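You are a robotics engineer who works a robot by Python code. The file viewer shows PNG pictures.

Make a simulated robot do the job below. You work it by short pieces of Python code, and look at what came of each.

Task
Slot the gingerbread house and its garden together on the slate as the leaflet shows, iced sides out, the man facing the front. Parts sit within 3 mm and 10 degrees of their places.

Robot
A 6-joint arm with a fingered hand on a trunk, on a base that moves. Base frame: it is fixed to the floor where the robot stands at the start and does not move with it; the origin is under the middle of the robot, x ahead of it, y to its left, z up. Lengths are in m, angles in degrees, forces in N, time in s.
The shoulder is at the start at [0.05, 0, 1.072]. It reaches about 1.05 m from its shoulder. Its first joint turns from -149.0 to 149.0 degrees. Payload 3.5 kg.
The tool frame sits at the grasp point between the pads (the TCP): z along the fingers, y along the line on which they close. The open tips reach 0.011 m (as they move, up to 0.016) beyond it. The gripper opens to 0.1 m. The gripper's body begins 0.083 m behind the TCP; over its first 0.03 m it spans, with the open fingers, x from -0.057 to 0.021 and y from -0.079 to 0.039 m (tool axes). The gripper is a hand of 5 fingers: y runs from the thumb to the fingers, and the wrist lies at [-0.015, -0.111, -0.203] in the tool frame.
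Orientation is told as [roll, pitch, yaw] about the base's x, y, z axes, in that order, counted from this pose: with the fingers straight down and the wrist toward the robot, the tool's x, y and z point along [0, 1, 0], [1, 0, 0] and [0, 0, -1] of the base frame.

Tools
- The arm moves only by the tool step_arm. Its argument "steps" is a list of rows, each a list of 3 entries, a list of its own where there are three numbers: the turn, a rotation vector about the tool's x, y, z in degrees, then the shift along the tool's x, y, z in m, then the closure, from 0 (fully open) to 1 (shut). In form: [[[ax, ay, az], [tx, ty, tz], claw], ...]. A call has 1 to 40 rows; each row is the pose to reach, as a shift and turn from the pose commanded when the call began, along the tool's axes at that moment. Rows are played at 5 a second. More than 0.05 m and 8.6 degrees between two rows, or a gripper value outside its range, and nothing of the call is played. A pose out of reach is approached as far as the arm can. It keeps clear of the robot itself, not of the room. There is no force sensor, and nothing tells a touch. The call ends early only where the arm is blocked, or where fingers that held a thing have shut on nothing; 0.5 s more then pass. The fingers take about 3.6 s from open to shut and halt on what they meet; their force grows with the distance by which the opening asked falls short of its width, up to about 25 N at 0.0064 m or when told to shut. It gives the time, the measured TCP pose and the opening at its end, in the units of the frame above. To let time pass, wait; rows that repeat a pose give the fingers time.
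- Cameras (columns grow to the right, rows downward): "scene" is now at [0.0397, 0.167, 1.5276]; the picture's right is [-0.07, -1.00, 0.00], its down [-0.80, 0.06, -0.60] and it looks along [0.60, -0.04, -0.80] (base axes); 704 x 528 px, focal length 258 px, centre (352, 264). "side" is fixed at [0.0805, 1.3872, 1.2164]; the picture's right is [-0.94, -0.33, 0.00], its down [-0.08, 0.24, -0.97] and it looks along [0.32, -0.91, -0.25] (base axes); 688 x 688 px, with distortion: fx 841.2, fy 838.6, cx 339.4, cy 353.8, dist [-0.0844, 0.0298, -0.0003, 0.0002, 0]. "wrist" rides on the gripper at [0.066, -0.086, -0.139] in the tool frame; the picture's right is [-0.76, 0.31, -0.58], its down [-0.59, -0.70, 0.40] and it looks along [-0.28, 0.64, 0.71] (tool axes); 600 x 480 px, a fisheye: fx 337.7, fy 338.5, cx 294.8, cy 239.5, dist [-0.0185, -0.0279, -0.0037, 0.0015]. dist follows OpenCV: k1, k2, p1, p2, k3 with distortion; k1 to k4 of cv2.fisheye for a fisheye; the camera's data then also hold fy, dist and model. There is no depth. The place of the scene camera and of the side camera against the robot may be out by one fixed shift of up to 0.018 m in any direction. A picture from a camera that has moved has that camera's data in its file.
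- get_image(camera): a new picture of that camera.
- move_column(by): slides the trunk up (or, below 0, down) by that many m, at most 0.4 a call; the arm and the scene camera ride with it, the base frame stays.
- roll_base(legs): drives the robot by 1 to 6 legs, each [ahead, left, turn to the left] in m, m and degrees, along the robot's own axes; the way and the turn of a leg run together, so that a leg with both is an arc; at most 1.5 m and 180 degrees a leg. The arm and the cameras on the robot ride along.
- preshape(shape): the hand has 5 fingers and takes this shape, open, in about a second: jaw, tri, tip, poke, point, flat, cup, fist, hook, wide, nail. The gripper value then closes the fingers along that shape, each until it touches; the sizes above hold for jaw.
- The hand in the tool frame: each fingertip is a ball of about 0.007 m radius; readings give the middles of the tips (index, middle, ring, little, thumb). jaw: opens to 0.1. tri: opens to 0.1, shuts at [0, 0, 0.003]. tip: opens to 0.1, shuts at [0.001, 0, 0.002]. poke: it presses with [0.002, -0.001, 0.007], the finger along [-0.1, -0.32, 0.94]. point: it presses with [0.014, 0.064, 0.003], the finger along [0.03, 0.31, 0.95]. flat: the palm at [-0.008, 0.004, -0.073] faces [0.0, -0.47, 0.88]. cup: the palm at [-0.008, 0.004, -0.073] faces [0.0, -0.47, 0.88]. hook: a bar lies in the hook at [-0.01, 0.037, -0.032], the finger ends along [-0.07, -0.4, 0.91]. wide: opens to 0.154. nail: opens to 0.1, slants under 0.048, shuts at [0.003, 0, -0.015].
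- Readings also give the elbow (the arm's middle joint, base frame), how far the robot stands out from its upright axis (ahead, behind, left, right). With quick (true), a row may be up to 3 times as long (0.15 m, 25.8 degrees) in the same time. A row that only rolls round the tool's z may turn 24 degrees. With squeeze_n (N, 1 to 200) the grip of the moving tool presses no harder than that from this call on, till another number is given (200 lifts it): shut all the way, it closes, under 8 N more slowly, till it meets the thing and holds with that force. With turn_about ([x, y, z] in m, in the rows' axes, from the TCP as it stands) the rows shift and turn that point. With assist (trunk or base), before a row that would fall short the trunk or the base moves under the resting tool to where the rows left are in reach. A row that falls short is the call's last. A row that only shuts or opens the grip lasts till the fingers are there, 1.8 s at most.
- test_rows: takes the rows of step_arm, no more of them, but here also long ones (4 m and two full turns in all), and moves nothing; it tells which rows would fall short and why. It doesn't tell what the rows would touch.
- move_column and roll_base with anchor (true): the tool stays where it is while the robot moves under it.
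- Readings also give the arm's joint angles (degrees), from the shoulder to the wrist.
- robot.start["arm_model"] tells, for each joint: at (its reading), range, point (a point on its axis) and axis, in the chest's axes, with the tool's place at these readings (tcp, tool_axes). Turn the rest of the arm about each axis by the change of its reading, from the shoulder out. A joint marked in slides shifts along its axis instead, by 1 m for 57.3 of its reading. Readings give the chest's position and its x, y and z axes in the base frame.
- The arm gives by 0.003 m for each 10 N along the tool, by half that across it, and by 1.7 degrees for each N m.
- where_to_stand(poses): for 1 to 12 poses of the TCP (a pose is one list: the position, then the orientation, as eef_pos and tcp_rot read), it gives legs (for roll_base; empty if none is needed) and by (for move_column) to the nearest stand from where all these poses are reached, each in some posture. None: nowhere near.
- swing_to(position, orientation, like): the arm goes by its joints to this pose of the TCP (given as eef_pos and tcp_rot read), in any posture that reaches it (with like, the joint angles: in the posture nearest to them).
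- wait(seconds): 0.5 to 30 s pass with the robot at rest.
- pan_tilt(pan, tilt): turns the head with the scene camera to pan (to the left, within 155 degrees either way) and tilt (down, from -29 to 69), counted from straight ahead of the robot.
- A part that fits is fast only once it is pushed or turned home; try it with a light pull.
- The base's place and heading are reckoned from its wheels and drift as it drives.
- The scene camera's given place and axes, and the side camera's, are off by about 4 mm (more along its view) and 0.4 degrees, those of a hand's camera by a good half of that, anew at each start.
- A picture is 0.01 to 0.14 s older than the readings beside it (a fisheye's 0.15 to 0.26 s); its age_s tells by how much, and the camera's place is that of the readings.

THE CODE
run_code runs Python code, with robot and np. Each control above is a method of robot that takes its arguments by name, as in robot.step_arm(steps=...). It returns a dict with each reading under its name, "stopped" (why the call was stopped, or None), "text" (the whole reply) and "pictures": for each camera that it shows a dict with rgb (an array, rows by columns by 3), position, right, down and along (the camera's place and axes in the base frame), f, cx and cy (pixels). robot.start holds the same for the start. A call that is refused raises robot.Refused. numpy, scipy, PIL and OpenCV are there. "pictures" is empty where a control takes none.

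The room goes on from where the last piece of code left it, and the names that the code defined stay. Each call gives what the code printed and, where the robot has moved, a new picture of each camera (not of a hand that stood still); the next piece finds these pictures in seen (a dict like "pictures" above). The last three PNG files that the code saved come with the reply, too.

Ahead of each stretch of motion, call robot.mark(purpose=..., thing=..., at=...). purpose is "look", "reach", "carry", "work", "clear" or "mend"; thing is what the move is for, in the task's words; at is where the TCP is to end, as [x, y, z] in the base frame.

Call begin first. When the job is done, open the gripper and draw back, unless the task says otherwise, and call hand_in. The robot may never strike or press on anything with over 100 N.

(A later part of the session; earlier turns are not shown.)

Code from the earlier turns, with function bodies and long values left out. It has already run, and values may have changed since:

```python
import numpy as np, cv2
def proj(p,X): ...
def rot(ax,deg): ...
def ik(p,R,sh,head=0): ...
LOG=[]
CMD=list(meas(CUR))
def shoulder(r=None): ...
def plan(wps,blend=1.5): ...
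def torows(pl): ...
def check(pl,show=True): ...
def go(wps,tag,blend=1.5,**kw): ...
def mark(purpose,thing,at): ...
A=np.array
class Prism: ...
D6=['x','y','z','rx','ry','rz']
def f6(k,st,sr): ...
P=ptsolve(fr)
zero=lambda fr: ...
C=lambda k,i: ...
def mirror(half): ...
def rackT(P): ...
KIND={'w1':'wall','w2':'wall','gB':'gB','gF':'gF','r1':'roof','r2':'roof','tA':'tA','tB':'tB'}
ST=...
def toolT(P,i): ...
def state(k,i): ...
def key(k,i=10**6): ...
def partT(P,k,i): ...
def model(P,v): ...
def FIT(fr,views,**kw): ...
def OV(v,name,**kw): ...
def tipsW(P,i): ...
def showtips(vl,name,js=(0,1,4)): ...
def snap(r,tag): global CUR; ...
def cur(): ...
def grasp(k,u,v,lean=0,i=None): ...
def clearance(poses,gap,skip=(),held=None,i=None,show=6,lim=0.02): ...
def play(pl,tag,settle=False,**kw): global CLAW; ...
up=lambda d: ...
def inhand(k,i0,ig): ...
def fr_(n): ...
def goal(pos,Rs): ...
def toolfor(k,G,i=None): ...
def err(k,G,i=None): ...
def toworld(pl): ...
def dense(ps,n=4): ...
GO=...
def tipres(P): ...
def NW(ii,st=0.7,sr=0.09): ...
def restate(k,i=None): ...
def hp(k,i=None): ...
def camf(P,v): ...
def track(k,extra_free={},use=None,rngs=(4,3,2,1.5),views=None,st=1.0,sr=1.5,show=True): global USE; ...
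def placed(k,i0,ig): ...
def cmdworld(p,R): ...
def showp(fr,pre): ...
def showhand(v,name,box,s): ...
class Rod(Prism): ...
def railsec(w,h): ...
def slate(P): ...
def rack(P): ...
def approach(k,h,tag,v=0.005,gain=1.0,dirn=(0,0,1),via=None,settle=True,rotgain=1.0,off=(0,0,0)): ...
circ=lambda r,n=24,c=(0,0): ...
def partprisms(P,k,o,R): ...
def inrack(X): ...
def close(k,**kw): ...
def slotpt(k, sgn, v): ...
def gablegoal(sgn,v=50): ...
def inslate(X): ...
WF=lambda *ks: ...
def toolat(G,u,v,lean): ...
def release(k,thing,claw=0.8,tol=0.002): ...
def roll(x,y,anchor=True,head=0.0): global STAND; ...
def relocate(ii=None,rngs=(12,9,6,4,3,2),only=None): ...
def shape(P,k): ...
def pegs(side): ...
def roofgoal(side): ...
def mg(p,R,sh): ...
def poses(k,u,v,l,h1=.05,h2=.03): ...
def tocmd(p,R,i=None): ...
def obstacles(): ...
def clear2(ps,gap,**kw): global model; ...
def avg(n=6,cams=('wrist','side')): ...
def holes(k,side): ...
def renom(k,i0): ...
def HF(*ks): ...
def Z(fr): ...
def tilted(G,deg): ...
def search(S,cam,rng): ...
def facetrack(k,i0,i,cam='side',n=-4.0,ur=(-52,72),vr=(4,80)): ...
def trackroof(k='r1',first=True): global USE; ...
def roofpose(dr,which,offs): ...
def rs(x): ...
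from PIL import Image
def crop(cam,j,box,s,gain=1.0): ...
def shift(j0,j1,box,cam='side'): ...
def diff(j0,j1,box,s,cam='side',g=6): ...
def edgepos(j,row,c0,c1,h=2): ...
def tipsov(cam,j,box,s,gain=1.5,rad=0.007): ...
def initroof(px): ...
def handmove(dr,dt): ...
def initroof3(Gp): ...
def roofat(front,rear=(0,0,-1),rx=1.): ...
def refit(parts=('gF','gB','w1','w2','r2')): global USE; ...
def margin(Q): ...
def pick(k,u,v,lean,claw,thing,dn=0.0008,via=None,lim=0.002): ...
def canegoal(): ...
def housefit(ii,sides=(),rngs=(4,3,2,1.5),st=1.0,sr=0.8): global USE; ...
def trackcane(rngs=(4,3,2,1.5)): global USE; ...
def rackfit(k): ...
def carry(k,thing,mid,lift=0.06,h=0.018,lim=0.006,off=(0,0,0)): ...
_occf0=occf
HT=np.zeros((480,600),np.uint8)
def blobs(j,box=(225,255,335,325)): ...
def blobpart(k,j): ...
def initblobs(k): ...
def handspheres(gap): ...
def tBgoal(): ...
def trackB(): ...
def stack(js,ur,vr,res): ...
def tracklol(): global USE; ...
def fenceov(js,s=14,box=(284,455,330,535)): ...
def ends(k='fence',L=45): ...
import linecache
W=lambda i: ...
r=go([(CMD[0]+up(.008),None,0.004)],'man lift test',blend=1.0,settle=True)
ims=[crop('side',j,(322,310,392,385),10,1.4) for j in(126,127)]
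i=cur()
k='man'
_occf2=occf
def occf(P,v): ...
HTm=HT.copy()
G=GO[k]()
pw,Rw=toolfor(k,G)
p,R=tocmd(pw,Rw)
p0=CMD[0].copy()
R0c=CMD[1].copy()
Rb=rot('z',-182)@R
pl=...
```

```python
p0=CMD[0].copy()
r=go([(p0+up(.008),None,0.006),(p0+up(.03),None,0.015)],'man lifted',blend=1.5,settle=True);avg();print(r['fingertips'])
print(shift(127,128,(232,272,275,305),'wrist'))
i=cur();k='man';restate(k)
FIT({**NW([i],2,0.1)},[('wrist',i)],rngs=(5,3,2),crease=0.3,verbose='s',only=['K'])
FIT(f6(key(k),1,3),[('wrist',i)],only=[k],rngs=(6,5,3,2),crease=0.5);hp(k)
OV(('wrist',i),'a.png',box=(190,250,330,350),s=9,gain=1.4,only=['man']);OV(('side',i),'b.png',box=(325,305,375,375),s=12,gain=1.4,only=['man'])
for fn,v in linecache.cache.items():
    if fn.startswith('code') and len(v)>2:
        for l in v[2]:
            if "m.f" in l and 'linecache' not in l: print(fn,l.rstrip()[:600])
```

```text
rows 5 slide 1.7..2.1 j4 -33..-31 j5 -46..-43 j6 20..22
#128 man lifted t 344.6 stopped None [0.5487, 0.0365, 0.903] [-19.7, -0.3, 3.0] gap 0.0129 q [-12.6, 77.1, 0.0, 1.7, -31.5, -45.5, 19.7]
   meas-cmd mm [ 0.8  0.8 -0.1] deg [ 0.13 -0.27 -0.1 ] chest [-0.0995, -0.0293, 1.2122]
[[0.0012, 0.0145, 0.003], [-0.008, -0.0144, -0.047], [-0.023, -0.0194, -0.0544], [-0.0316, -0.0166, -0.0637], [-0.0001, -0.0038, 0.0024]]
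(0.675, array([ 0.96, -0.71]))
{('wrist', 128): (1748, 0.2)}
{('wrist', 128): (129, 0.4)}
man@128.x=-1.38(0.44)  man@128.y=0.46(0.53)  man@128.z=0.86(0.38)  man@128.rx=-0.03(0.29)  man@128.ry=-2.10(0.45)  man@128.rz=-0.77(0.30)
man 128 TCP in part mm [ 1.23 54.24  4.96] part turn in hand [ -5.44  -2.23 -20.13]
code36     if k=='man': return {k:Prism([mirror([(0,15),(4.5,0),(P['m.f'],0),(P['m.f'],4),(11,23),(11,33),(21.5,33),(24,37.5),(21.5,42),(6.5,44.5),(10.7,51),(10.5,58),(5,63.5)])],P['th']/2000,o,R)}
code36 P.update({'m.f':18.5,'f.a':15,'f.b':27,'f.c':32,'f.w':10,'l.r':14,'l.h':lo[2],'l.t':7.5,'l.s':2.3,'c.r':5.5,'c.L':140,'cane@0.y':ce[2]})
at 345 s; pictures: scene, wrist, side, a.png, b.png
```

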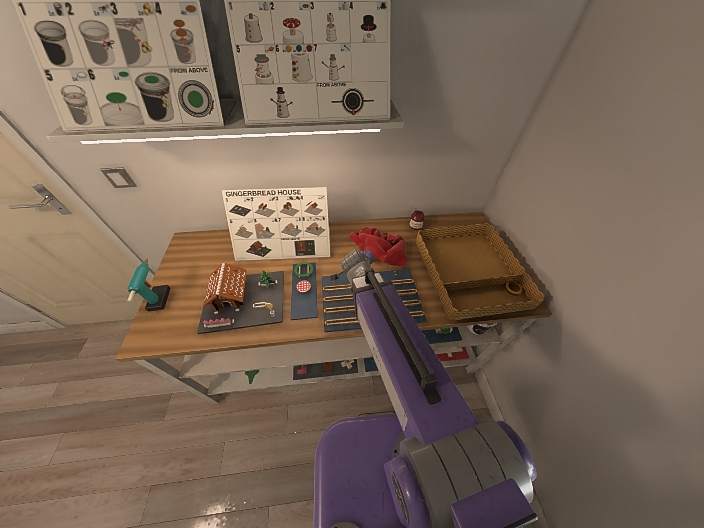

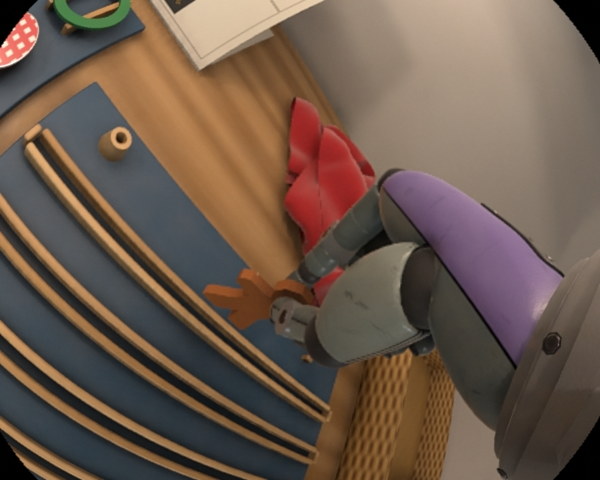

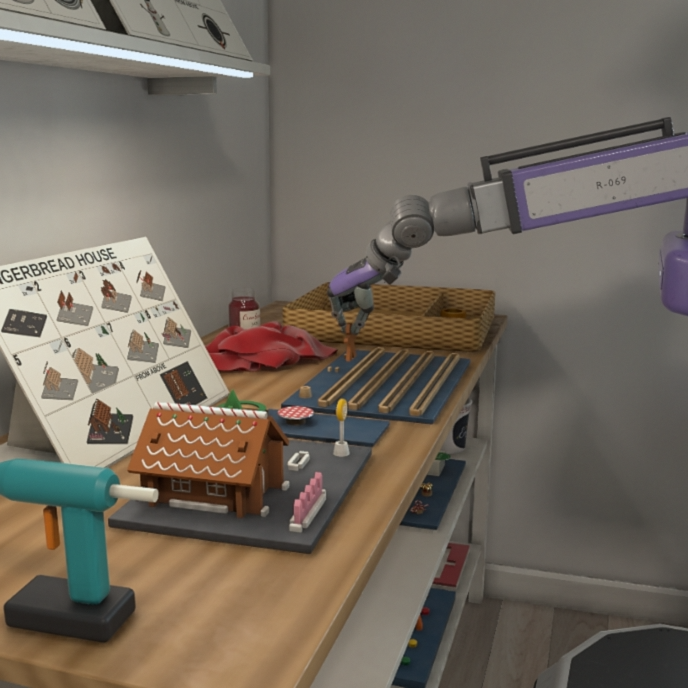

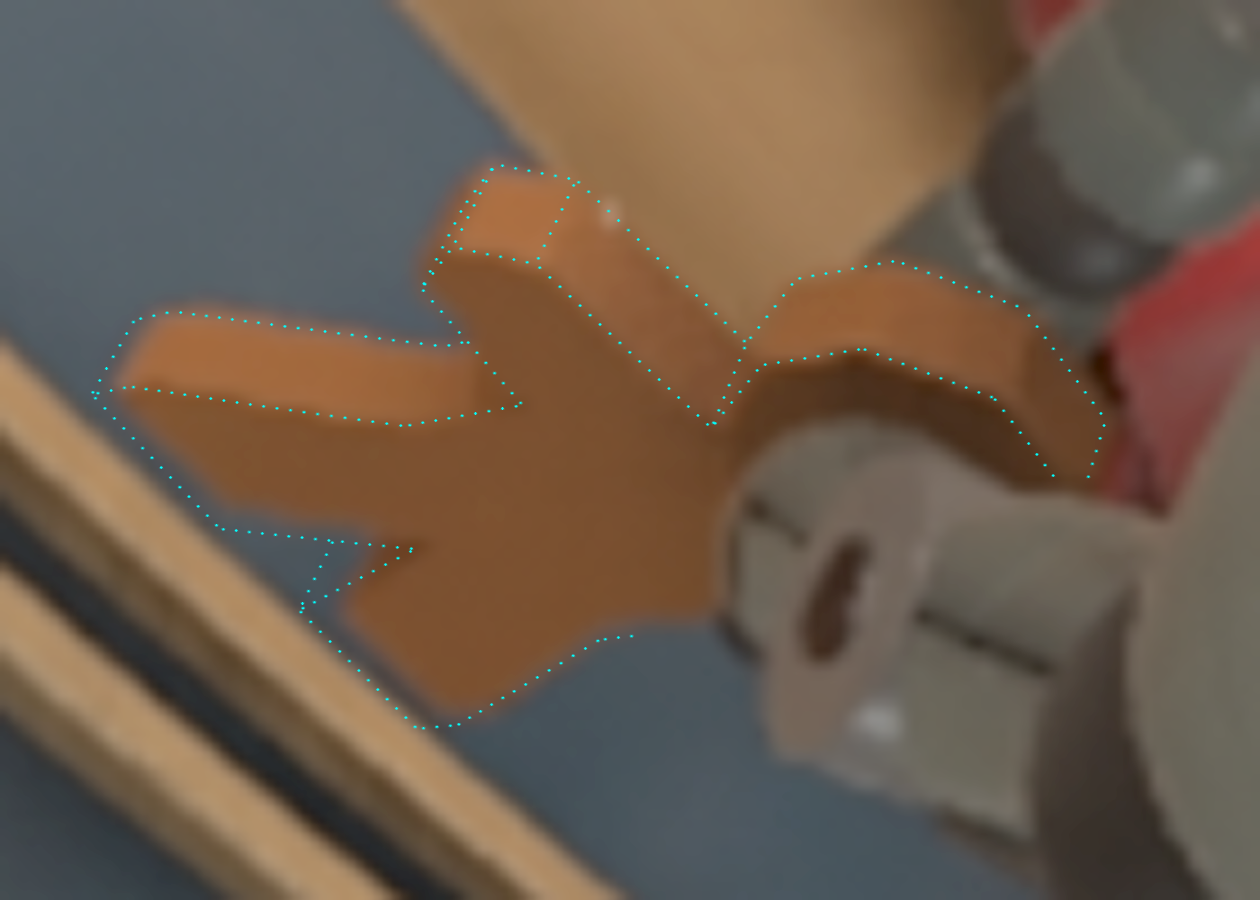

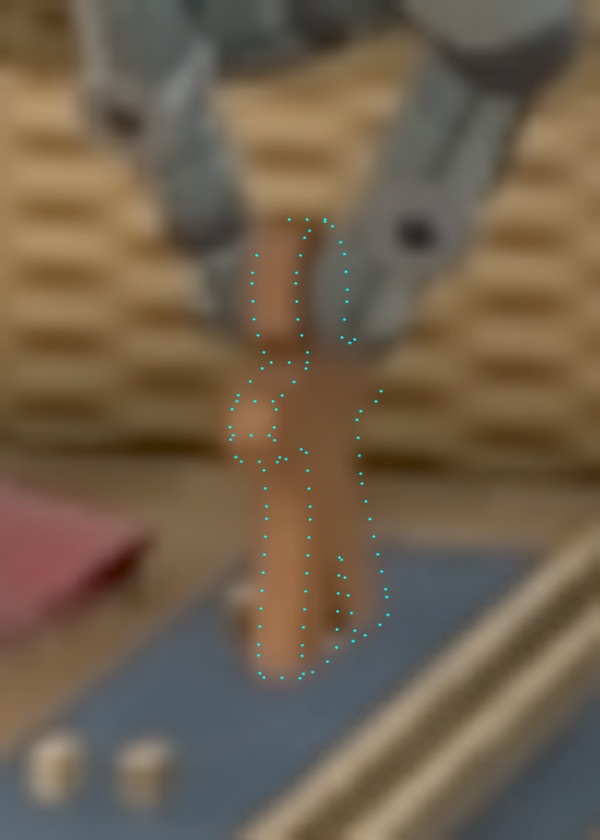

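```python
def manrect(j,res=0.1):
    o,R=partT(P,'man',j);c=camf(P,('wrist',j));us=np.arange(-30,30,res);vs=np.arange(70,-5,-res);UU,VV=np.meshgrid(us,vs)
    X=o+(np.c_[UU.ravel(),VV.ravel(),np.full(UU.size,P['th']/2)]/1000)@R.T;uv=proj(c,X).astype(np.float32)
    im=cv2.remap(LOG[j]['pictures']['wrist']['rgb'],uv[:,0].reshape(UU.shape),uv[:,1].reshape(UU.shape),cv2.INTER_CUBIC);im=np.clip(im*1.6,0,255).astype(np.uint8)
    for u in range(-30,30,5):
        for v in range(0,70,5): cv2.circle(im,(int((u+30)/res),int((70-v)/res)),2 if(u%10==0 and v%10==0) else 1,(255,255,255),-1)
    Vv=(partprisms(P,'man',o,R)['man'].verts()-o)@R*1000
    for u,v,w in Vv: cv2.circle(im,(int((u+30)/res),int((70-v)/res)),3,(0,255,255),-1)
    return im
Image.fromarray(np.hstack([manrect(j) for j in(115,125,128)])).save('a.png')
```

```text
at 345 s; pictures: a.png
```

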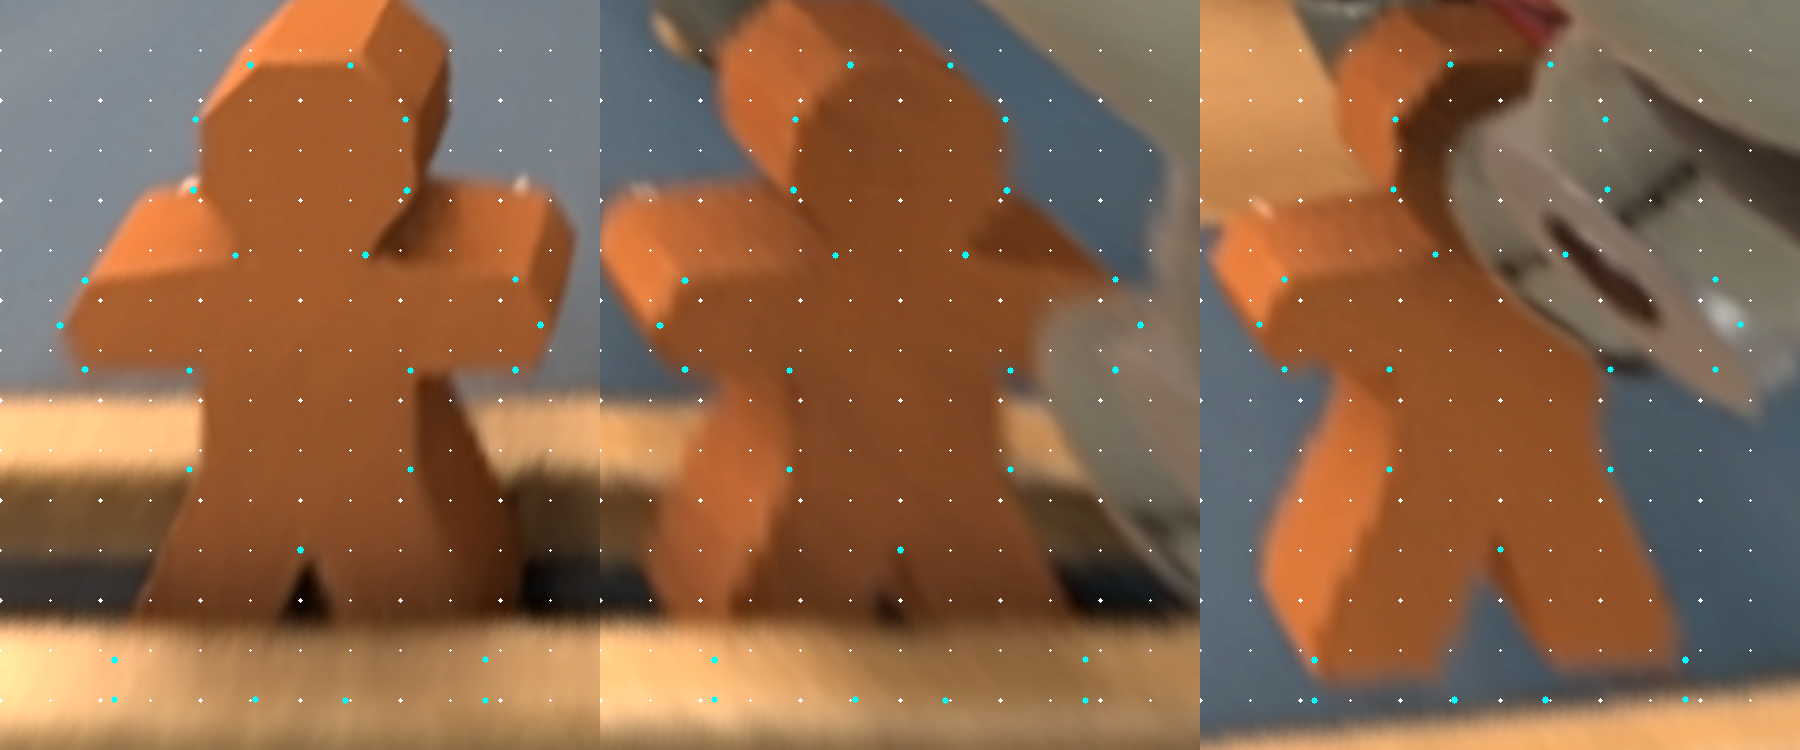

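```python
_pp_man=partprisms
MP={'m.c':15.5,'m.i':6.0,'m.f':18.3,'m.fv':4.5,'m.hu':10.7,'m.hv':24,'m.pu':10.7,'m.pv':33,'m.a1':22.5,'m.a2':24.3,'m.a2v':37.5,'m.a3':22,'m.a3v':42,'m.nu':6.7,'m.nv':44.2,'m.h1':10.6,'m.h1v':50.5,'m.h2':10.5,'m.h2v':58,'m.h3':5.2,'m.h3v':63.5}
P.update(MP)
def partprisms(P,k,o,R):
    if k!='man': return _pp_man(P,k,o,R)
    m=lambda s:P['m.'+s]
    return {k:Prism([mirror([(0,m('c')),(m('i'),0),(m('f'),0),(m('f'),m('fv')),(m('hu'),m('hv')),(m('pu'),m('pv')),(m('a1'),m('pv')),(m('a2'),m('a2v')),(m('a3'),m('a3v')),(m('nu'),m('nv')),(m('h1'),m('h1v')),(m('h2'),m('h2v')),(m('h3'),m('h3v'))])],P['th']/2000,o,R)}
P['man@0.y']=0.0
vr=[('wrist',j) for j in(103,104,113,114,115,124,125)]
fr={q:1.0 for q in MP};fr.update({'man@0.x':1,'man@0.z':.5,'man@0.rx':0.3,'man@0.ry':.5})
FIT(fr,vr,only=['man'],rngs=(3,2,1.5),crease=0.5,prior=dict(MP))
# start the hand pose from the rack pose again
kk=key('man');print(ST['man'][-1][0],kk)
for a_ in D6: P[kk+'.'+a_]=0.
P[kk+'.rx']=2.5;P[kk+'.z']=-2.3
FIT({**fr,**f6(kk,2,3)},vr+[('wrist',128)],only=['man'],rngs=(3,2,1.5),crease=0.5,prior={**MP,kk+'.rx':2.5,kk+'.z':-2.3});hp('man')
Image.fromarray(np.hstack([manrect(j) for j in(115,125,128)])).save('c.png')
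OV(('wrist',128),'a.png',box=(190,250,330,350),s=9,gain=1.4,only=['man']);OV(('side',128),'b.png',box=(325,305,375,375),s=12,gain=1.4,only=['man'])
```

```text
{('wrist', 103): (78, 0.29), ('wrist', 104): (87, 0.31), ('wrist', 113): (140, 0.23), ('wrist', 114): (165, 0.25), ('wrist', 115): (164, 0.24), ('wrist', 124): (111, 0.26), ('wrist', 125): (103, 0.28)}
m.c=15.47(0.54)  m.i=5.90(0.21)  m.f=18.70(0.18)  m.fv=5.57(0.49)  m.hu=10.23(0.26)  m.hv=23.44(0.61)  m.pu=10.82(0.30)  m.pv=33.04(0.12)  m.a1=23.18(0.17)  m.a2=24.70(0.09)  m.a2v=36.94(0.24)  m.a3=22.04(0.11)  m.a3v=41.75(0.13)  m.nu=5.12(0.32)  m.nv=44.22(0.18)  m.h1=10.90(0.15)  m.h1v=50.12(0.31)  m.h2=10.80(0.16)  m.h2v=57.92(0.24)  m.h3=5.06(0.18)  m.h3v=63.84(0.11)  man@0.x=0.08(0.04)  man@0.z=0.25(0.08)  man@0.rx=0.11(0.11)  man@0.ry=-0.29(0.10)
128 man@128
{('wrist', 103): (82, 0.29), ('wrist', 104): (88, 0.34), ('wrist', 113): (138, 0.25), ('wrist', 114): (158, 0.26), ('wrist', 115): (160, 0.25), ('wrist', 124): (111, 0.25), ('wrist', 125): (106, 0.21), ('wrist', 128): (134, 0.22)}
m.c=15.16(0.50)  m.i=6.03(0.24)  m.f=18.68(0.14)  m.fv=5.06(0.43)  m.hu=10.25(0.25)  m.hv=23.21(0.56)  m.pu=11.02(0.31)  m.pv=33.13(0.11)  m.a1=23.22(0.16)  m.a2=24.69(0.09)  m.a2v=36.72(0.24)  m.a3=22.07(0.11)  m.a3v=41.74(0.12)  m.nu=4.97(0.33)  m.nv=44.09(0.17)  m.h1=10.93(0.14)  m.h1v=50.16(0.27)  m.h2=10.77(0.15)  m.h2v=57.95(0.24)  m.h3=5.03(0.17)  m.h3v=63.86(0.11)  man@0.x=0.09(0.03)  man@0.z=0.16(0.08)  man@0.rx=0.20(0.10)  man@0.ry=-0.22(0.10)  man@128.x=0.80(0.46)  man@128.y=-0.39(0.61)  man@128.z=-1.70(0.41)  man@128.rx=1.24(0.28)  man@128.ry=-0.36(0.39)  man@128.rz=0.08(0.26)
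man 128 TCP in part mm [-0.28 55.23  6.36] part turn in hand [ -3.89  -0.68 -19.35]
at 345 s; pictures: c.png, a.png, b.png
```

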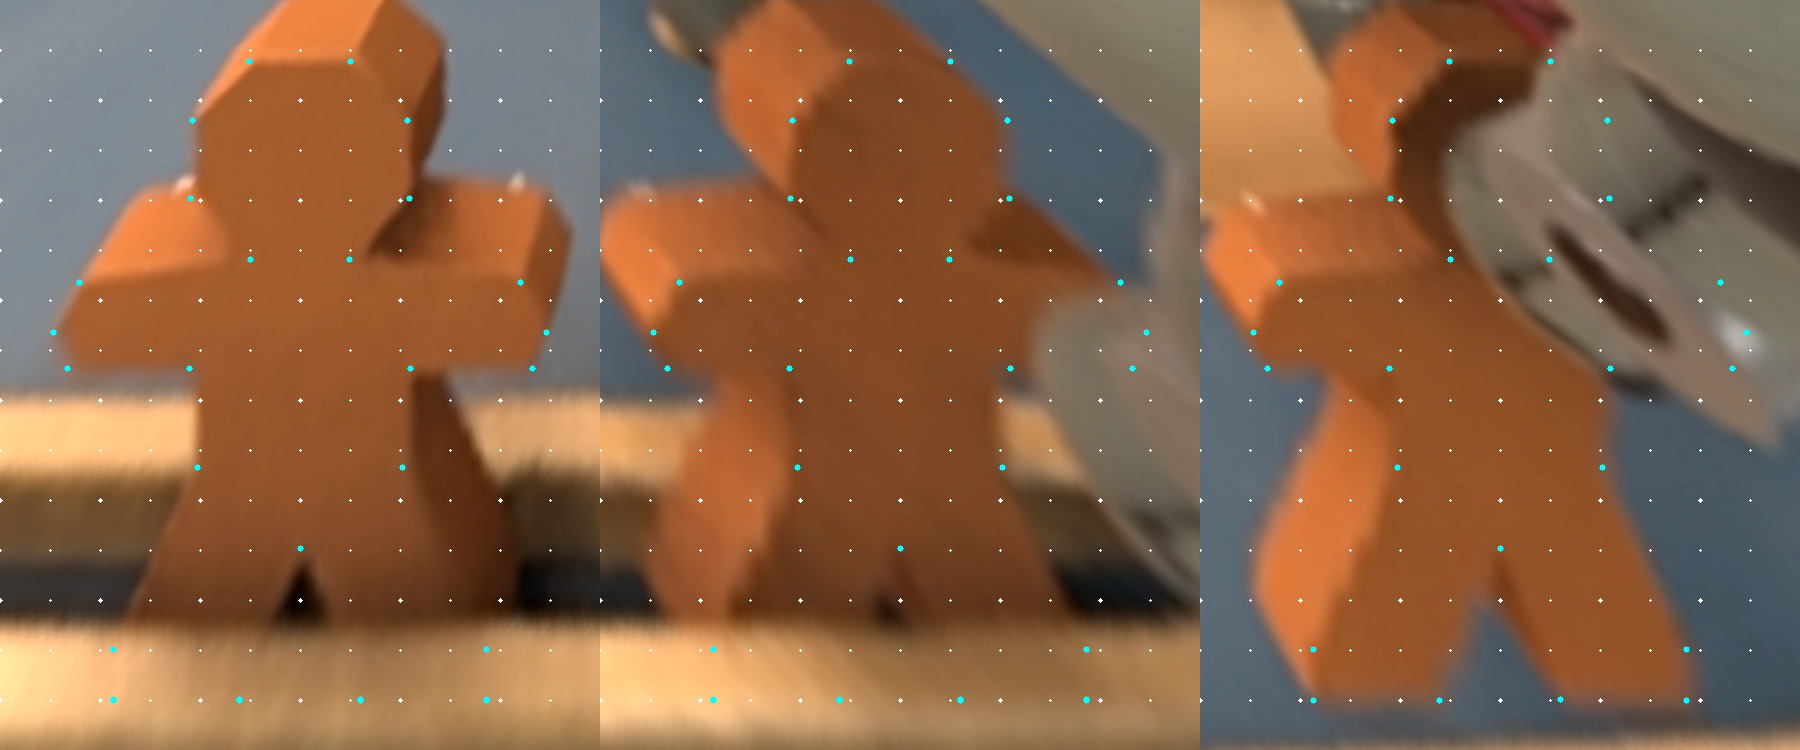

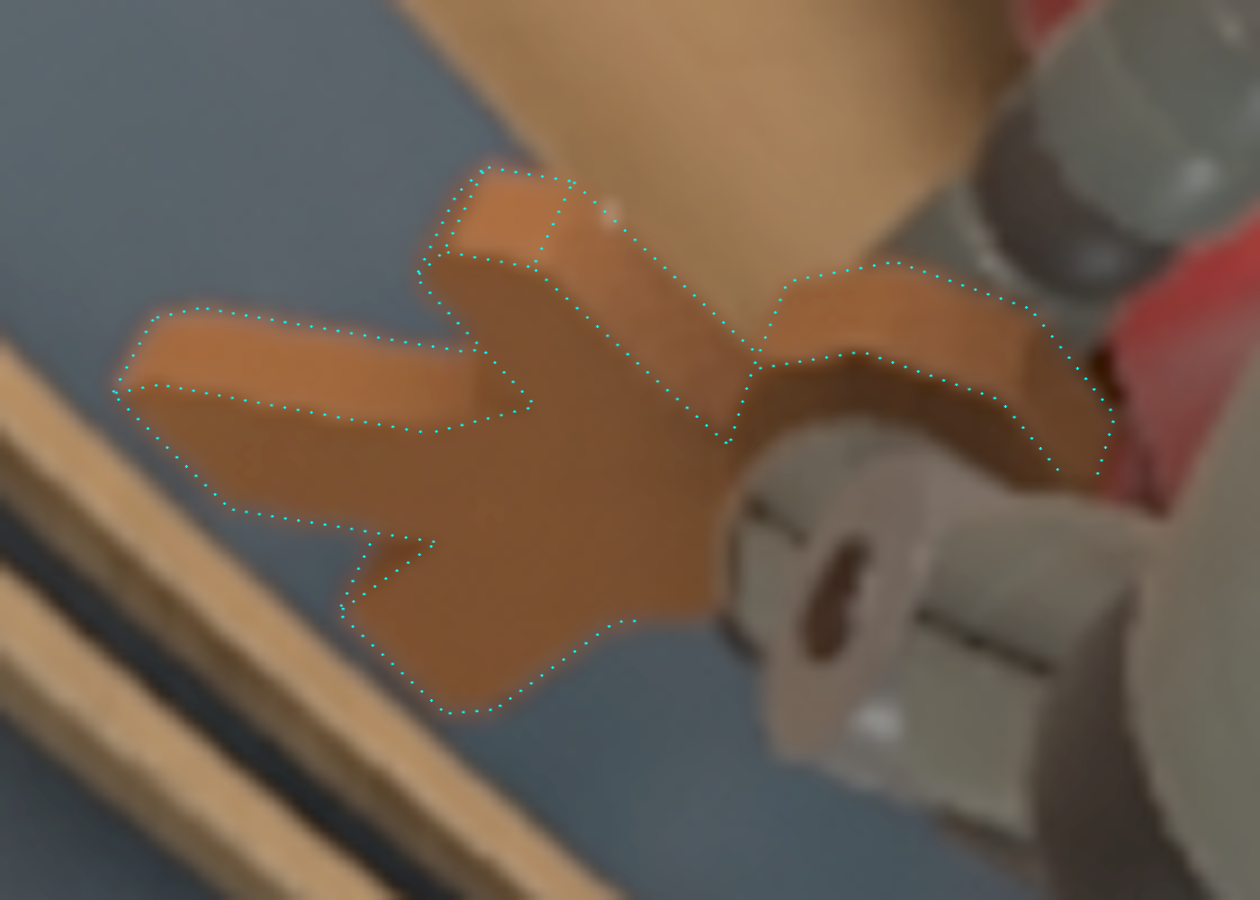

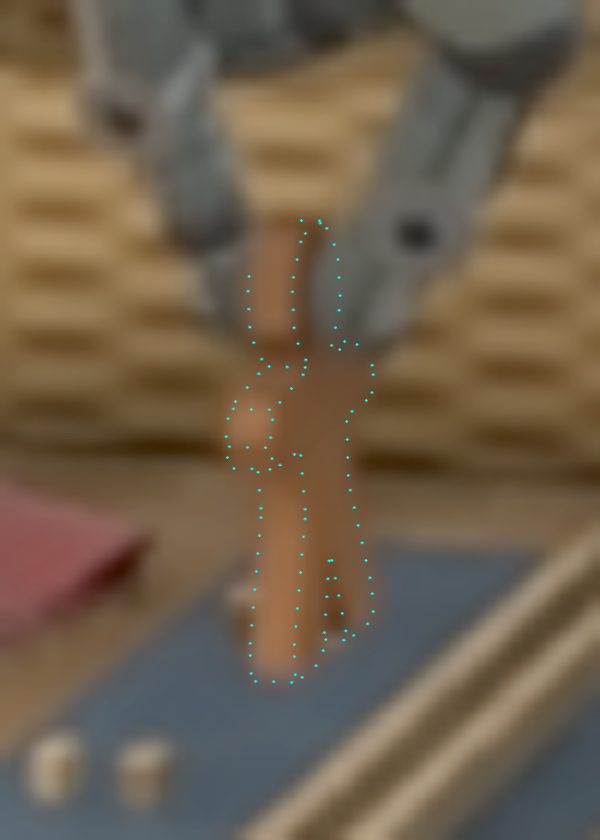

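```python
k='man';G=GO[k]();sh,hh=shoulder()
for tl in(0,-1,-1.5,-2,-3):
    pw,Rw=toolfor(k,(G[0],G[1]@rot('x',tl)));p,R=tocmd(pw,Rw);print(tl,[np.round(ik(p+up(d_),R,sh,hh)[3:],1) for d_ in(0,0.02,0.05)])
pw,Rw=toolfor(k,(G[0],G[1]@rot('x',-1.5)));p,R=tocmd(pw,Rw);p0=CMD[0].copy();R0c=CMD[1].copy()
pl=plan([([0.54,0.16,0.925],rot('z',80)@R0c,0.04,None,8),([0.505,0.31,0.93],rot('z',155)@R0c,0.04,None,8),(p+up(.05)+[0.003,-0.015,0],rot('z',178)@R0c,0.035,None,7),(p+up(.02),R,0.015)],1.8);print(check(pl))
cc=clear2(dense(toworld(pl)),0.007,held=k,lim=0.06,show=10);clear2([(pw,Rw)],0.025,skip=(k,),lim=0.04)
print(robot.test_rows(steps=torows(pl))['text']);print(set(handspheres(0.007)[1]))
print([np.round(ik(a,b,sh,hh)[3:],0).tolist() for a,b,_ in pl])
```

```text
0 [array([  19. ,   33.6, -109.1, -157.7]), array([  18.8,   33.9, -110.2, -156.9]), array([  18.5,   34.3, -112. , -155.6])]
-1 [array([  18.7,   33.1, -108.3, -158. ]), array([  18.5,   33.4, -109.5, -157.2]), array([  18.3,   33.8, -111.2, -155.9])]
-1.5 [array([  18.6,   32.9, -107.9, -158.1]), array([  18.4,   33.1, -109.1, -157.3]), array([  18.2,   33.5, -110.9, -156. ])]
-2 [array([  18.5,   32.6, -107.5, -158.2]), array([  18.3,   32.9, -108.7, -157.4]), array([  18.1,   33.3, -110.5, -156.2])]
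-3 [array([  18.3,   32.1, -106.7, -158.5]), array([  18.1,   32.4, -107.9, -157.7]), array([  17.8,   32.7, -109.7, -156.4])]
rows 27 slide 0.7..18.4 j4 -30..42 j5 -109..-36 j6 -157..17
True
clearance mm: ['part-S 11.7 @104', 'part-r2 25.3 @104', 'part-K 27.1 @0', 'part-table 30.9 @104', 'part-lol 38.6 @94', 'part-mat 38.7 @83', 'finger-lol 38.9 @104', 'part-gF 39.7 @104', 'part-cone 42.4 @99', 'thumb-r2 44.8 @104']
clearance mm: ['finger-lol 25.4 @0', 'finger-S 37.7 @0', 'rest-lol 37.8 @0', 'thumb-S 38.1 @0']
would fall short: row 25, 26, 27 (row 25: joint 3, 5 at its end (1 is at the shoulder); short by 0.004 m and 102.0 degrees; another posture of the arm reaches the last pose; with assist the robot looks for a place from which the rows are in reach)
fingertips at the last pose, as now bent (base frame): [[0.471, 0.439, 0.885], [0.503, 0.435, 0.934], [0.507, 0.447, 0.946], [0.505, 0.453, 0.957], [0.489, 0.441, 0.885]]
{np.str_('finger'), np.str_('thumb'), np.str_('rest')}
[[2.0, -30.0, -45.0, 17.0], [1.0, -25.0, -42.0, 8.0], [1.0, -18.0, -39.0, -3.0], [1.0, -10.0, -37.0, -17.0], [1.0, -0.0, -36.0, -30.0], [1.0, 9.0, -37.0, -44.0], [1.0, 17.0, -40.0, -57.0], [1.0, 24.0, -43.0, -69.0], [2.0, 30.0, -47.0, -79.0], [3.0, 34.0, -52.0, -87.0], [3.0, 37.0, -56.0, -95.0], [4.0, 39.0, -61.0, -101.0], [5.0, 40.0, -66.0, -107.0], [6.0, 41.0, -71.0, -112.0], [6.0, 42.0, -75.0, -117.0], [7.0, 42.0, -80.0, -122.0], [8.0, 42.0, -85.0, -127.0], [9.0, 41.0, -89.0, -132.0], [10.0, 40.0, -93.0, -136.0], [12.0, 39.0, -97.0, -141.0], [13.0, 38.0, -100.0, -144.0], [14.0, 37.0, -102.0, -147.0], [15.0, 35.0, -104.0, -150.0], [17.0, 34.0, -106.0, -153.0], [18.0, 34.0, -108.0, -155.0], [18.0, 33.0, -109.0, -157.0], [18.0, 33.0, -109.0, -157.0]]
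at 345 s; pictures: scene, wrist, side
```

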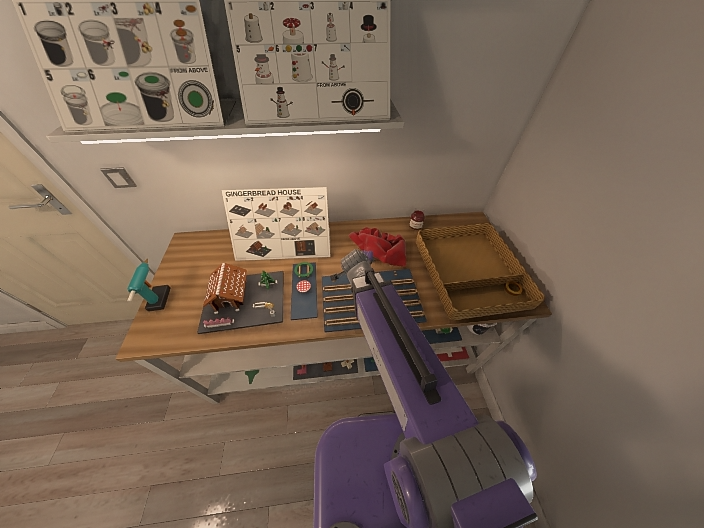

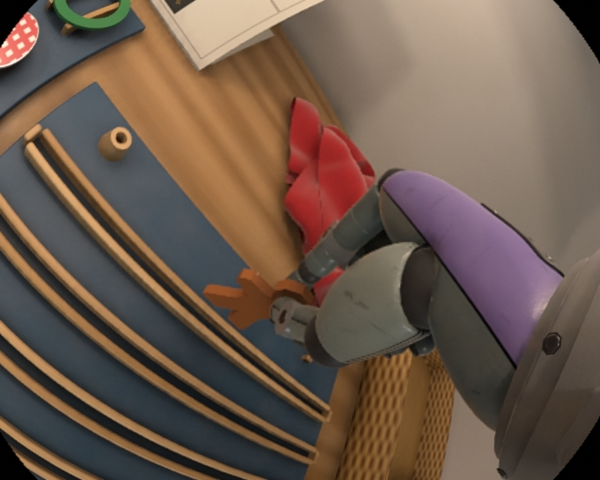

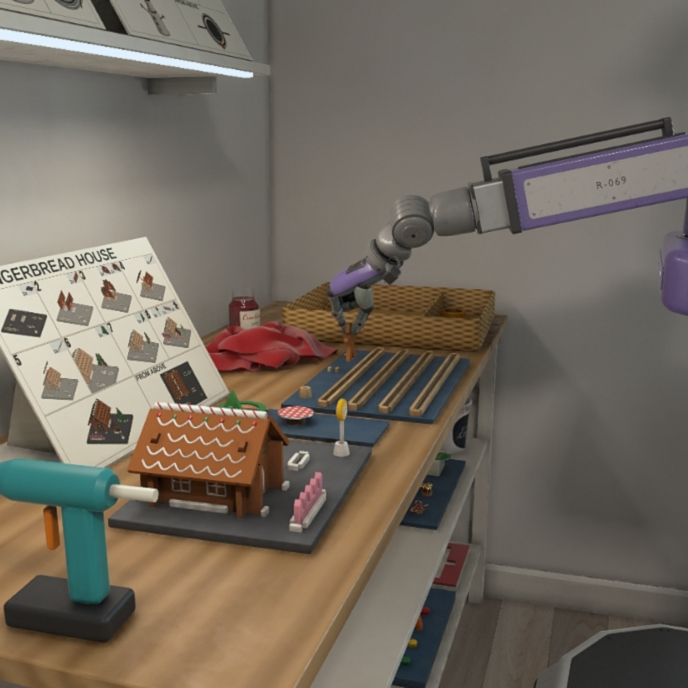

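```python
print(robot.start['arm_model'])
Q=A([r_['joint angles'] for r_ in LOG if 'joint angles' in r_]);print(Q.min(0),Q.max(0))
print([(j,r_['joint angles']) for j,r_ in enumerate(LOG) if 'joint angles' in r_ and (r_['joint angles'][3]>15.5 or r_['joint angles'][5]<-100)])
```

```text
{'at': [-78.74, 110.14, 0.0, 5.2, -36.73, -99.44, 69.05], 'range': [[-147.0, 147.0], [38.0, 138.0], [0.0, 0.0], [0.0, 19.0], [-164.0, 164.0], [-115.0, 115.0], [-172.0, 172.0]], 'point': [[0.0503, -0.0018, -0.1297], [0.0503, -0.0021, 0.0003], [0.1163, 0.3292, 0.1248], [0.1366, 0.4311, 0.1632], [0.1366, 0.4311, 0.1632], [0.155, 0.5232, 0.1978], [0.1941, 0.5233, 0.1458]], 'axis': [[-0.0003, 0.0019, -1.0], [0.9808, -0.1952, -0.0006], [0.0, 0.0, 0.0], [0.1834, 0.9202, 0.346], [0.1834, 0.9202, 0.346], [0.746, -0.3595, 0.5606], [0.6014, 0.0023, -0.7989]], 'slides': [False, False, False, True, False, False, False], 'tcp': [0.2661, 0.5387, -0.0052], 'tool_axes': [[0.0002, 1.0, 0.003], [1.0, -0.0002, -0.0005], [-0.0005, 0.003, -1.0]]}
[ -78.8   57.1    0.     1.1  -91.2 -110.7 -171.9] [ 49.2 110.1   0.   18.5 134.9 -32.1 128.5]
[(11, [-34.9, 80.0, 0.0, 18.3, -31.8, -98.6, 119.8]), (12, [-34.8, 79.4, 0.0, 18.3, -30.2, -98.5, 121.6]), (13, [-34.8, 78.7, 0.0, 18.5, -30.2, -97.9, 121.9]), (14, [-34.8, 78.6, 0.0, 18.5, -30.2, -97.8, 122.0]), (36, [-35.3, 85.2, 0.0, 17.9, 32.4, -110.7, -156.2]), (37, [-35.4, 82.8, 0.0, 18.1, 32.0, -108.7, -157.6]), (38, [-35.3, 81.9, 0.0, 18.1, 31.8, -108.0, -158.2]), (39, [-35.2, 80.4, 0.0, 18.2, 31.7, -106.1, -158.9]), (40, [-35.2, 80.4, 0.0, 18.2, 31.7, -106.0, -158.9]), (43, [49.2, 81.6, 0.0, 16.4, 42.7, -75.6, -53.2]), (44, [49.0, 78.7, 0.0, 16.9, 43.2, -73.3, -54.5]), (45, [49.0, 78.7, 0.0, 16.9, 43.2, -73.3, -54.5]), (46, [-28.6, 70.1, 0.0, 16.1, -87.8, -95.9, 123.6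]), (47, [-29.4, 68.5, 0.0, 16.4, -90.4, -96.5, 128.5]), (48, [-29.8, 68.1, 0.0, 16.5, -90.2, -96.3, 128.3]), (49, [-30.1, 67.6, 0.0, 16.4, -91.2, -95.5, 127.7]), (50, [-30.1, 67.6, 0.0, 16.4, -91.1, -95.5, 127.5]), (75, [27.6, 76.0, 0.0, 16.0, 25.4, -45.5, -42.9]), (76, [27.6, 76.0, 0.0, 16.0, 25.4, -45.6, -42.9]), (77, [-14.4, 85.0, 0.0, 15.8, 37.2, -79.3, -86.2]), (78, [-14.3, 83.8, 0.0, 17.1, 37.8, -84.6, -89.9]), (79, [-14.4, 83.7, 0.0, 17.2, 37.3, -84.6, -89.6]), (80, [-14.4, 83.7, 0.0, 17.2, 37.3, -84.6, -89.7]), (98, [-3.0, 86.4, 0.0, 17.2, 38.7, -88.9, -93.7]), (99, [-3.8, 84.0, 0.0, 17.1, 35.5, -85.0, -94.5]), (100, [-3.7, 83.3, 0.0, 17.2, 35.6, -84.6, -94.3]), (101, [-3.7, 81.4, 0.0, 17.4, 35.7, -83.1, -95.3]), (102, [-3.7, 81.4, 0.0, 17.4, 35.7, -83.1, -95.3])]
at 345 s; pictures: none, as the robot has not moved
```

```python
_torows=torows
def torows(pl):
    rows=_torows(pl);prev=np.zeros(3)
    for rw in rows:
        rv=A(rw[0],float);n=np.linalg.norm(rv)
        if n>90 and rv@prev<0: rv=rv-360*rv/n
        rw[0]=[float(x) for x in rv];prev=rv
    return rows
print([np.round(rw[0]).tolist() for rw in _torows(pl)[-5:]],[np.round(rw[0]).tolist() for rw in torows(pl)[-5:]])
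print(robot.test_rows(steps=torows(pl+[(p,R,1.0)]))['text'])
```

```text
[[-58.0, 0.0, -162.0], [-60.0, 1.0, -167.0], [60.0, -2.0, 168.0], [59.0, -3.0, 166.0], [59.0, -4.0, 166.0]] [[-58.0, 0.0, -162.0], [-60.0, 1.0, -167.0], [-61.0, 2.0, -171.0], [-61.0, 4.0, -173.0], [-62.0, 4.0, -174.0]]
every row is in reach
fingertips at the last pose, as now bent (base frame): [[0.471, 0.439, 0.865], [0.503, 0.435, 0.914], [0.507, 0.447, 0.926], [0.505, 0.453, 0.937], [0.489, 0.441, 0.865]]
at 345 s; pictures: scene, wrist, side
```

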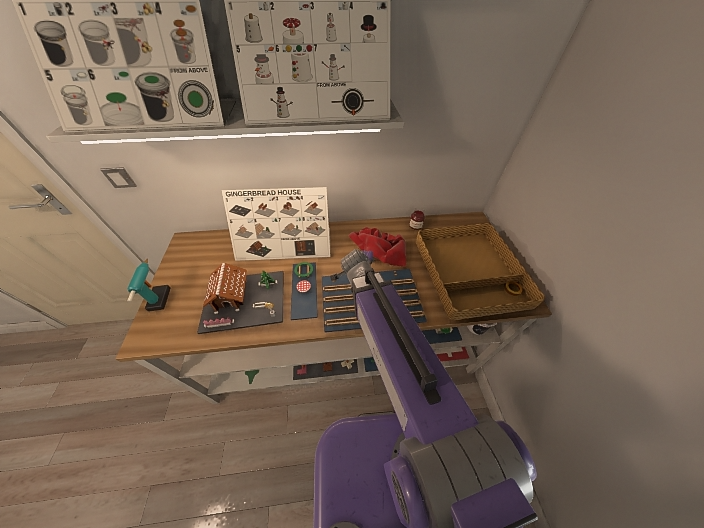

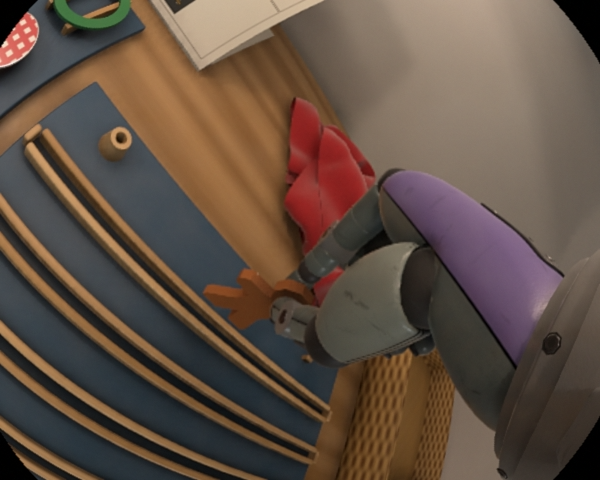

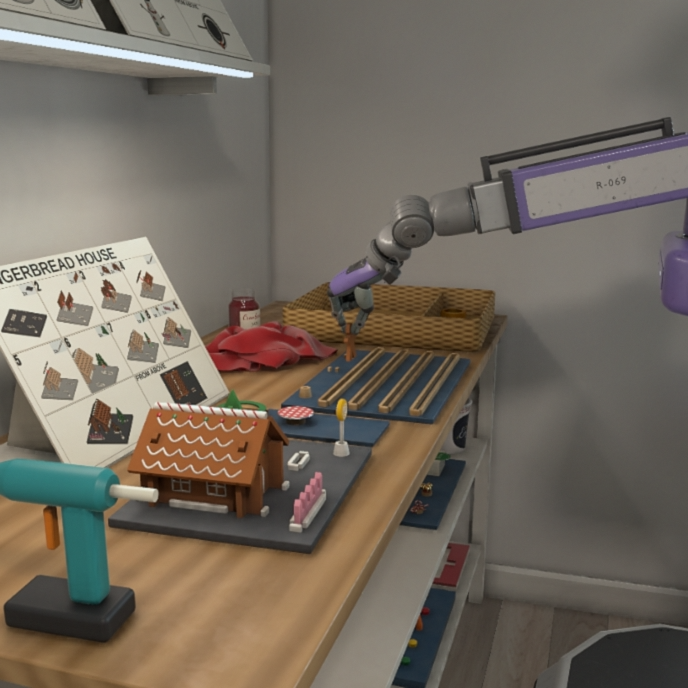

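```python
mark('carry','gingerbread man',pw)
play(pl,'man over place',settle=True);avg()
i=cur();USE=['S']+[q for q in KIND]
FIT(NW([i],4,0.3),[('wrist',i)],only=['S']+[q for q in KIND if q!='man'],rngs=(12,9,6,4,3,2),crease=0.3);USE=None
OV(('wrist',i),'a.png',box=(0,100,480,480),s=2.5,gain=1.3);OV(('side',i),'b.png',box=(265,380,335,480),s=10,gain=1.3)
```

```text
rows 27 slide 0.7..18.4 j4 -30..42 j5 -109..-36 j6 -157..17
#129 man over place t 351.0 stopped None [0.4886, 0.4412, 0.8863] [-19.4, -2.4, -172.7] gap 0.0129 q [-32.3, 80.4, 0.0, 18.4, 33.1, -109.0, -157.5]
   meas-cmd mm [ 2.3  0.9 -1.2] deg [ 0.02 -0.14  0.01] chest [-0.0988, -0.0288, 1.2124]
{('wrist', 129): (1121, 0.36)}
nw129.x=1.19(0.10)  nw129.y=-0.76(0.09)  nw129.z=-0.25(0.10)  nw129.rx=0.01(0.03)  nw129.ry=0.10(0.03)  nw129.rz=-0.18(0.02)
at 351 s; pictures: scene, wrist, side, a.png, b.png
```

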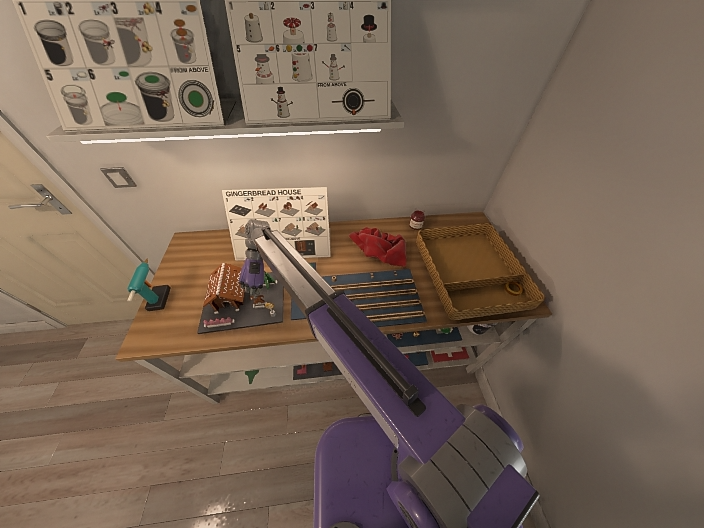

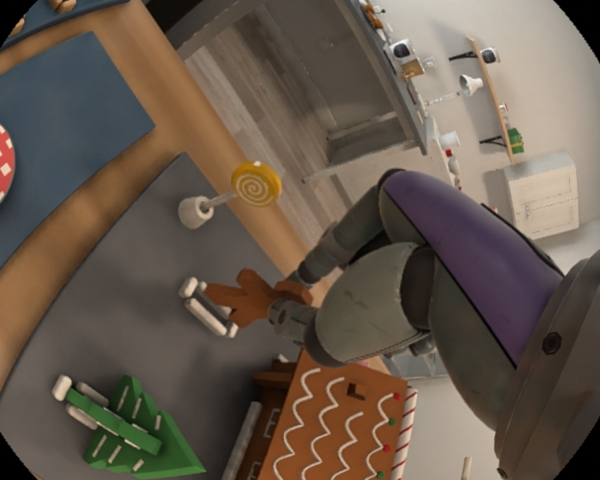

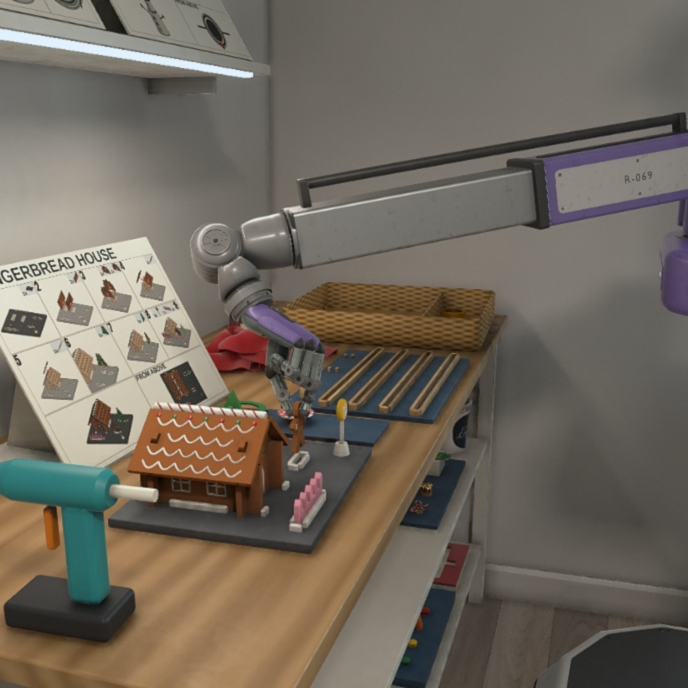

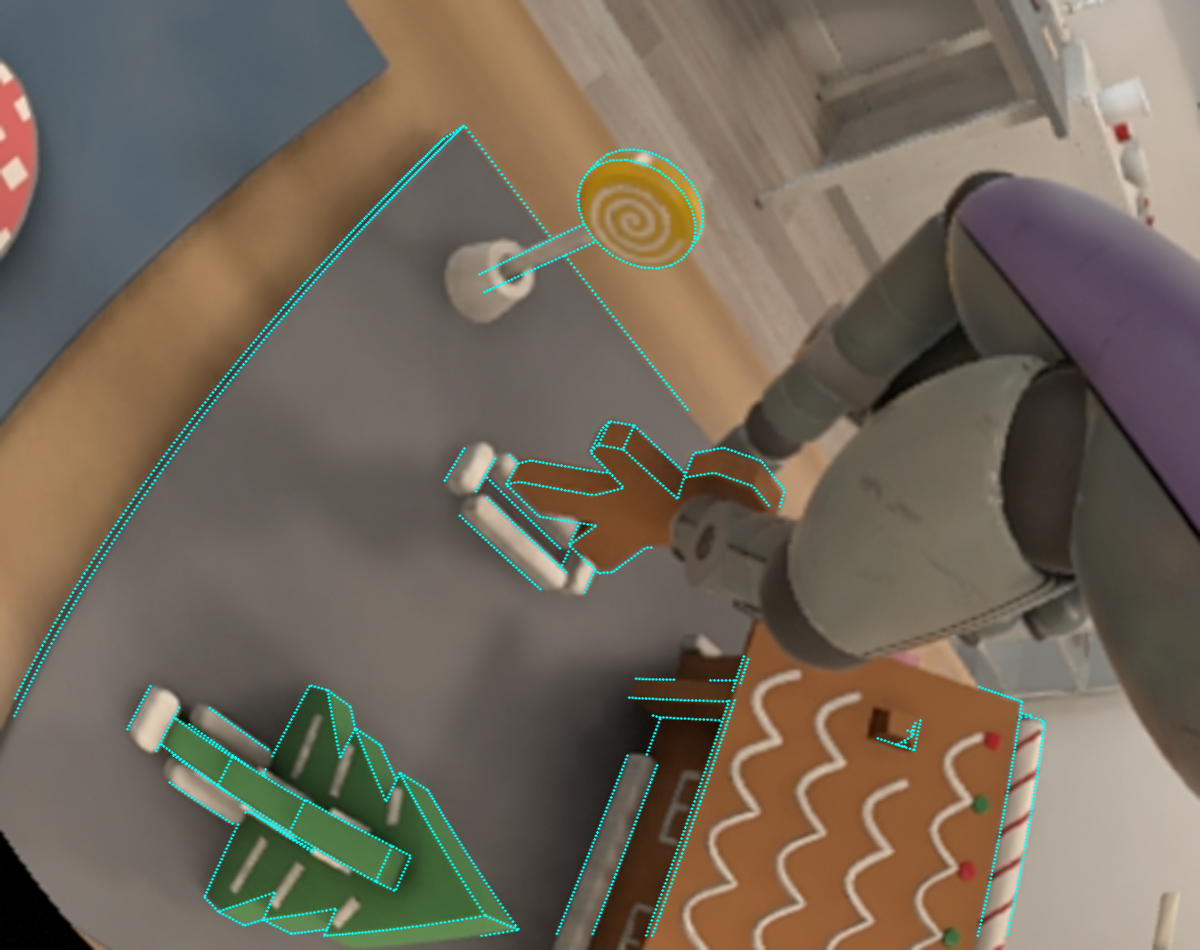

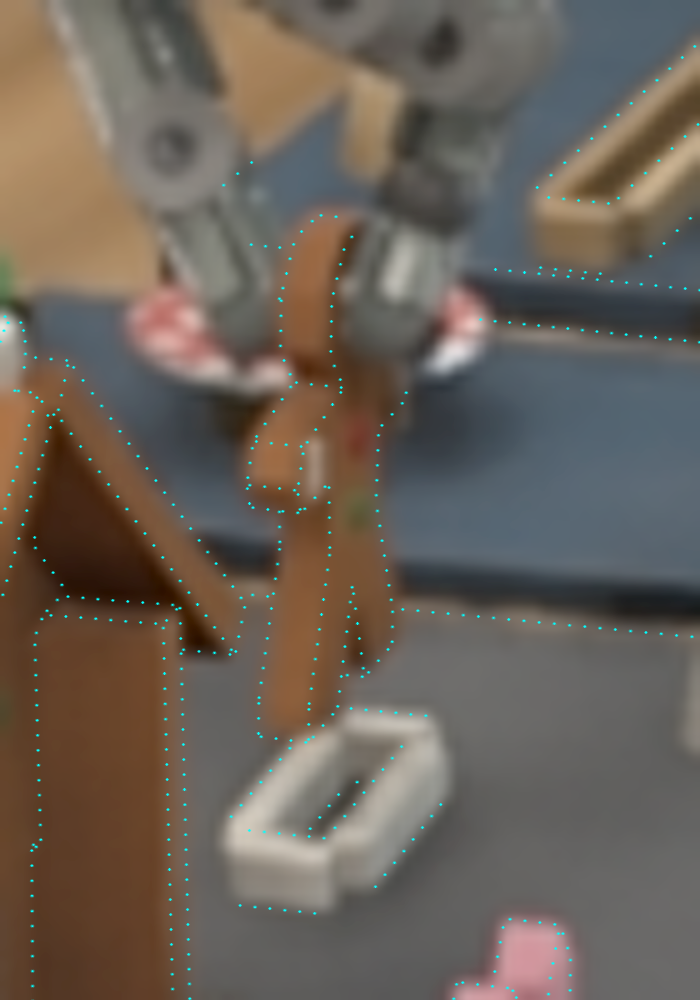

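```python
def trackman():
    track('man',show=False);ends('man',18.7);i=cur()
    OV(('wrist',i),'a.png',box=(165,255,325,355),s=8,gain=1.4);OV(('side',i),'b.png',box=(275,400,322,478),s=13,gain=1.3,only=['man','S'])
trackman()
```

```text
{('wrist', 129): (1213, 0.32), ('side', 129): (1012, 0.34)}
   sd [0.2  0.19 0.15 0.17 0.33 0.21] nw [ 1.12 -0.78 -0.21  0.02  0.07 -0.2 ]
man 129 TCP in part mm [-0.01 55.38  5.69] part turn in hand [ -2.25  -1.04 -19.16]
man off (along,up,normal) mm [-1.77 19.77  0.72] deg [ 0.4  -0.02  0.36]
ends (along,up,normal) [array([-1.77, 19.65,  0.71]), array([-1.77, 19.89,  0.72])]
at 351 s; pictures: a.png, b.png
```

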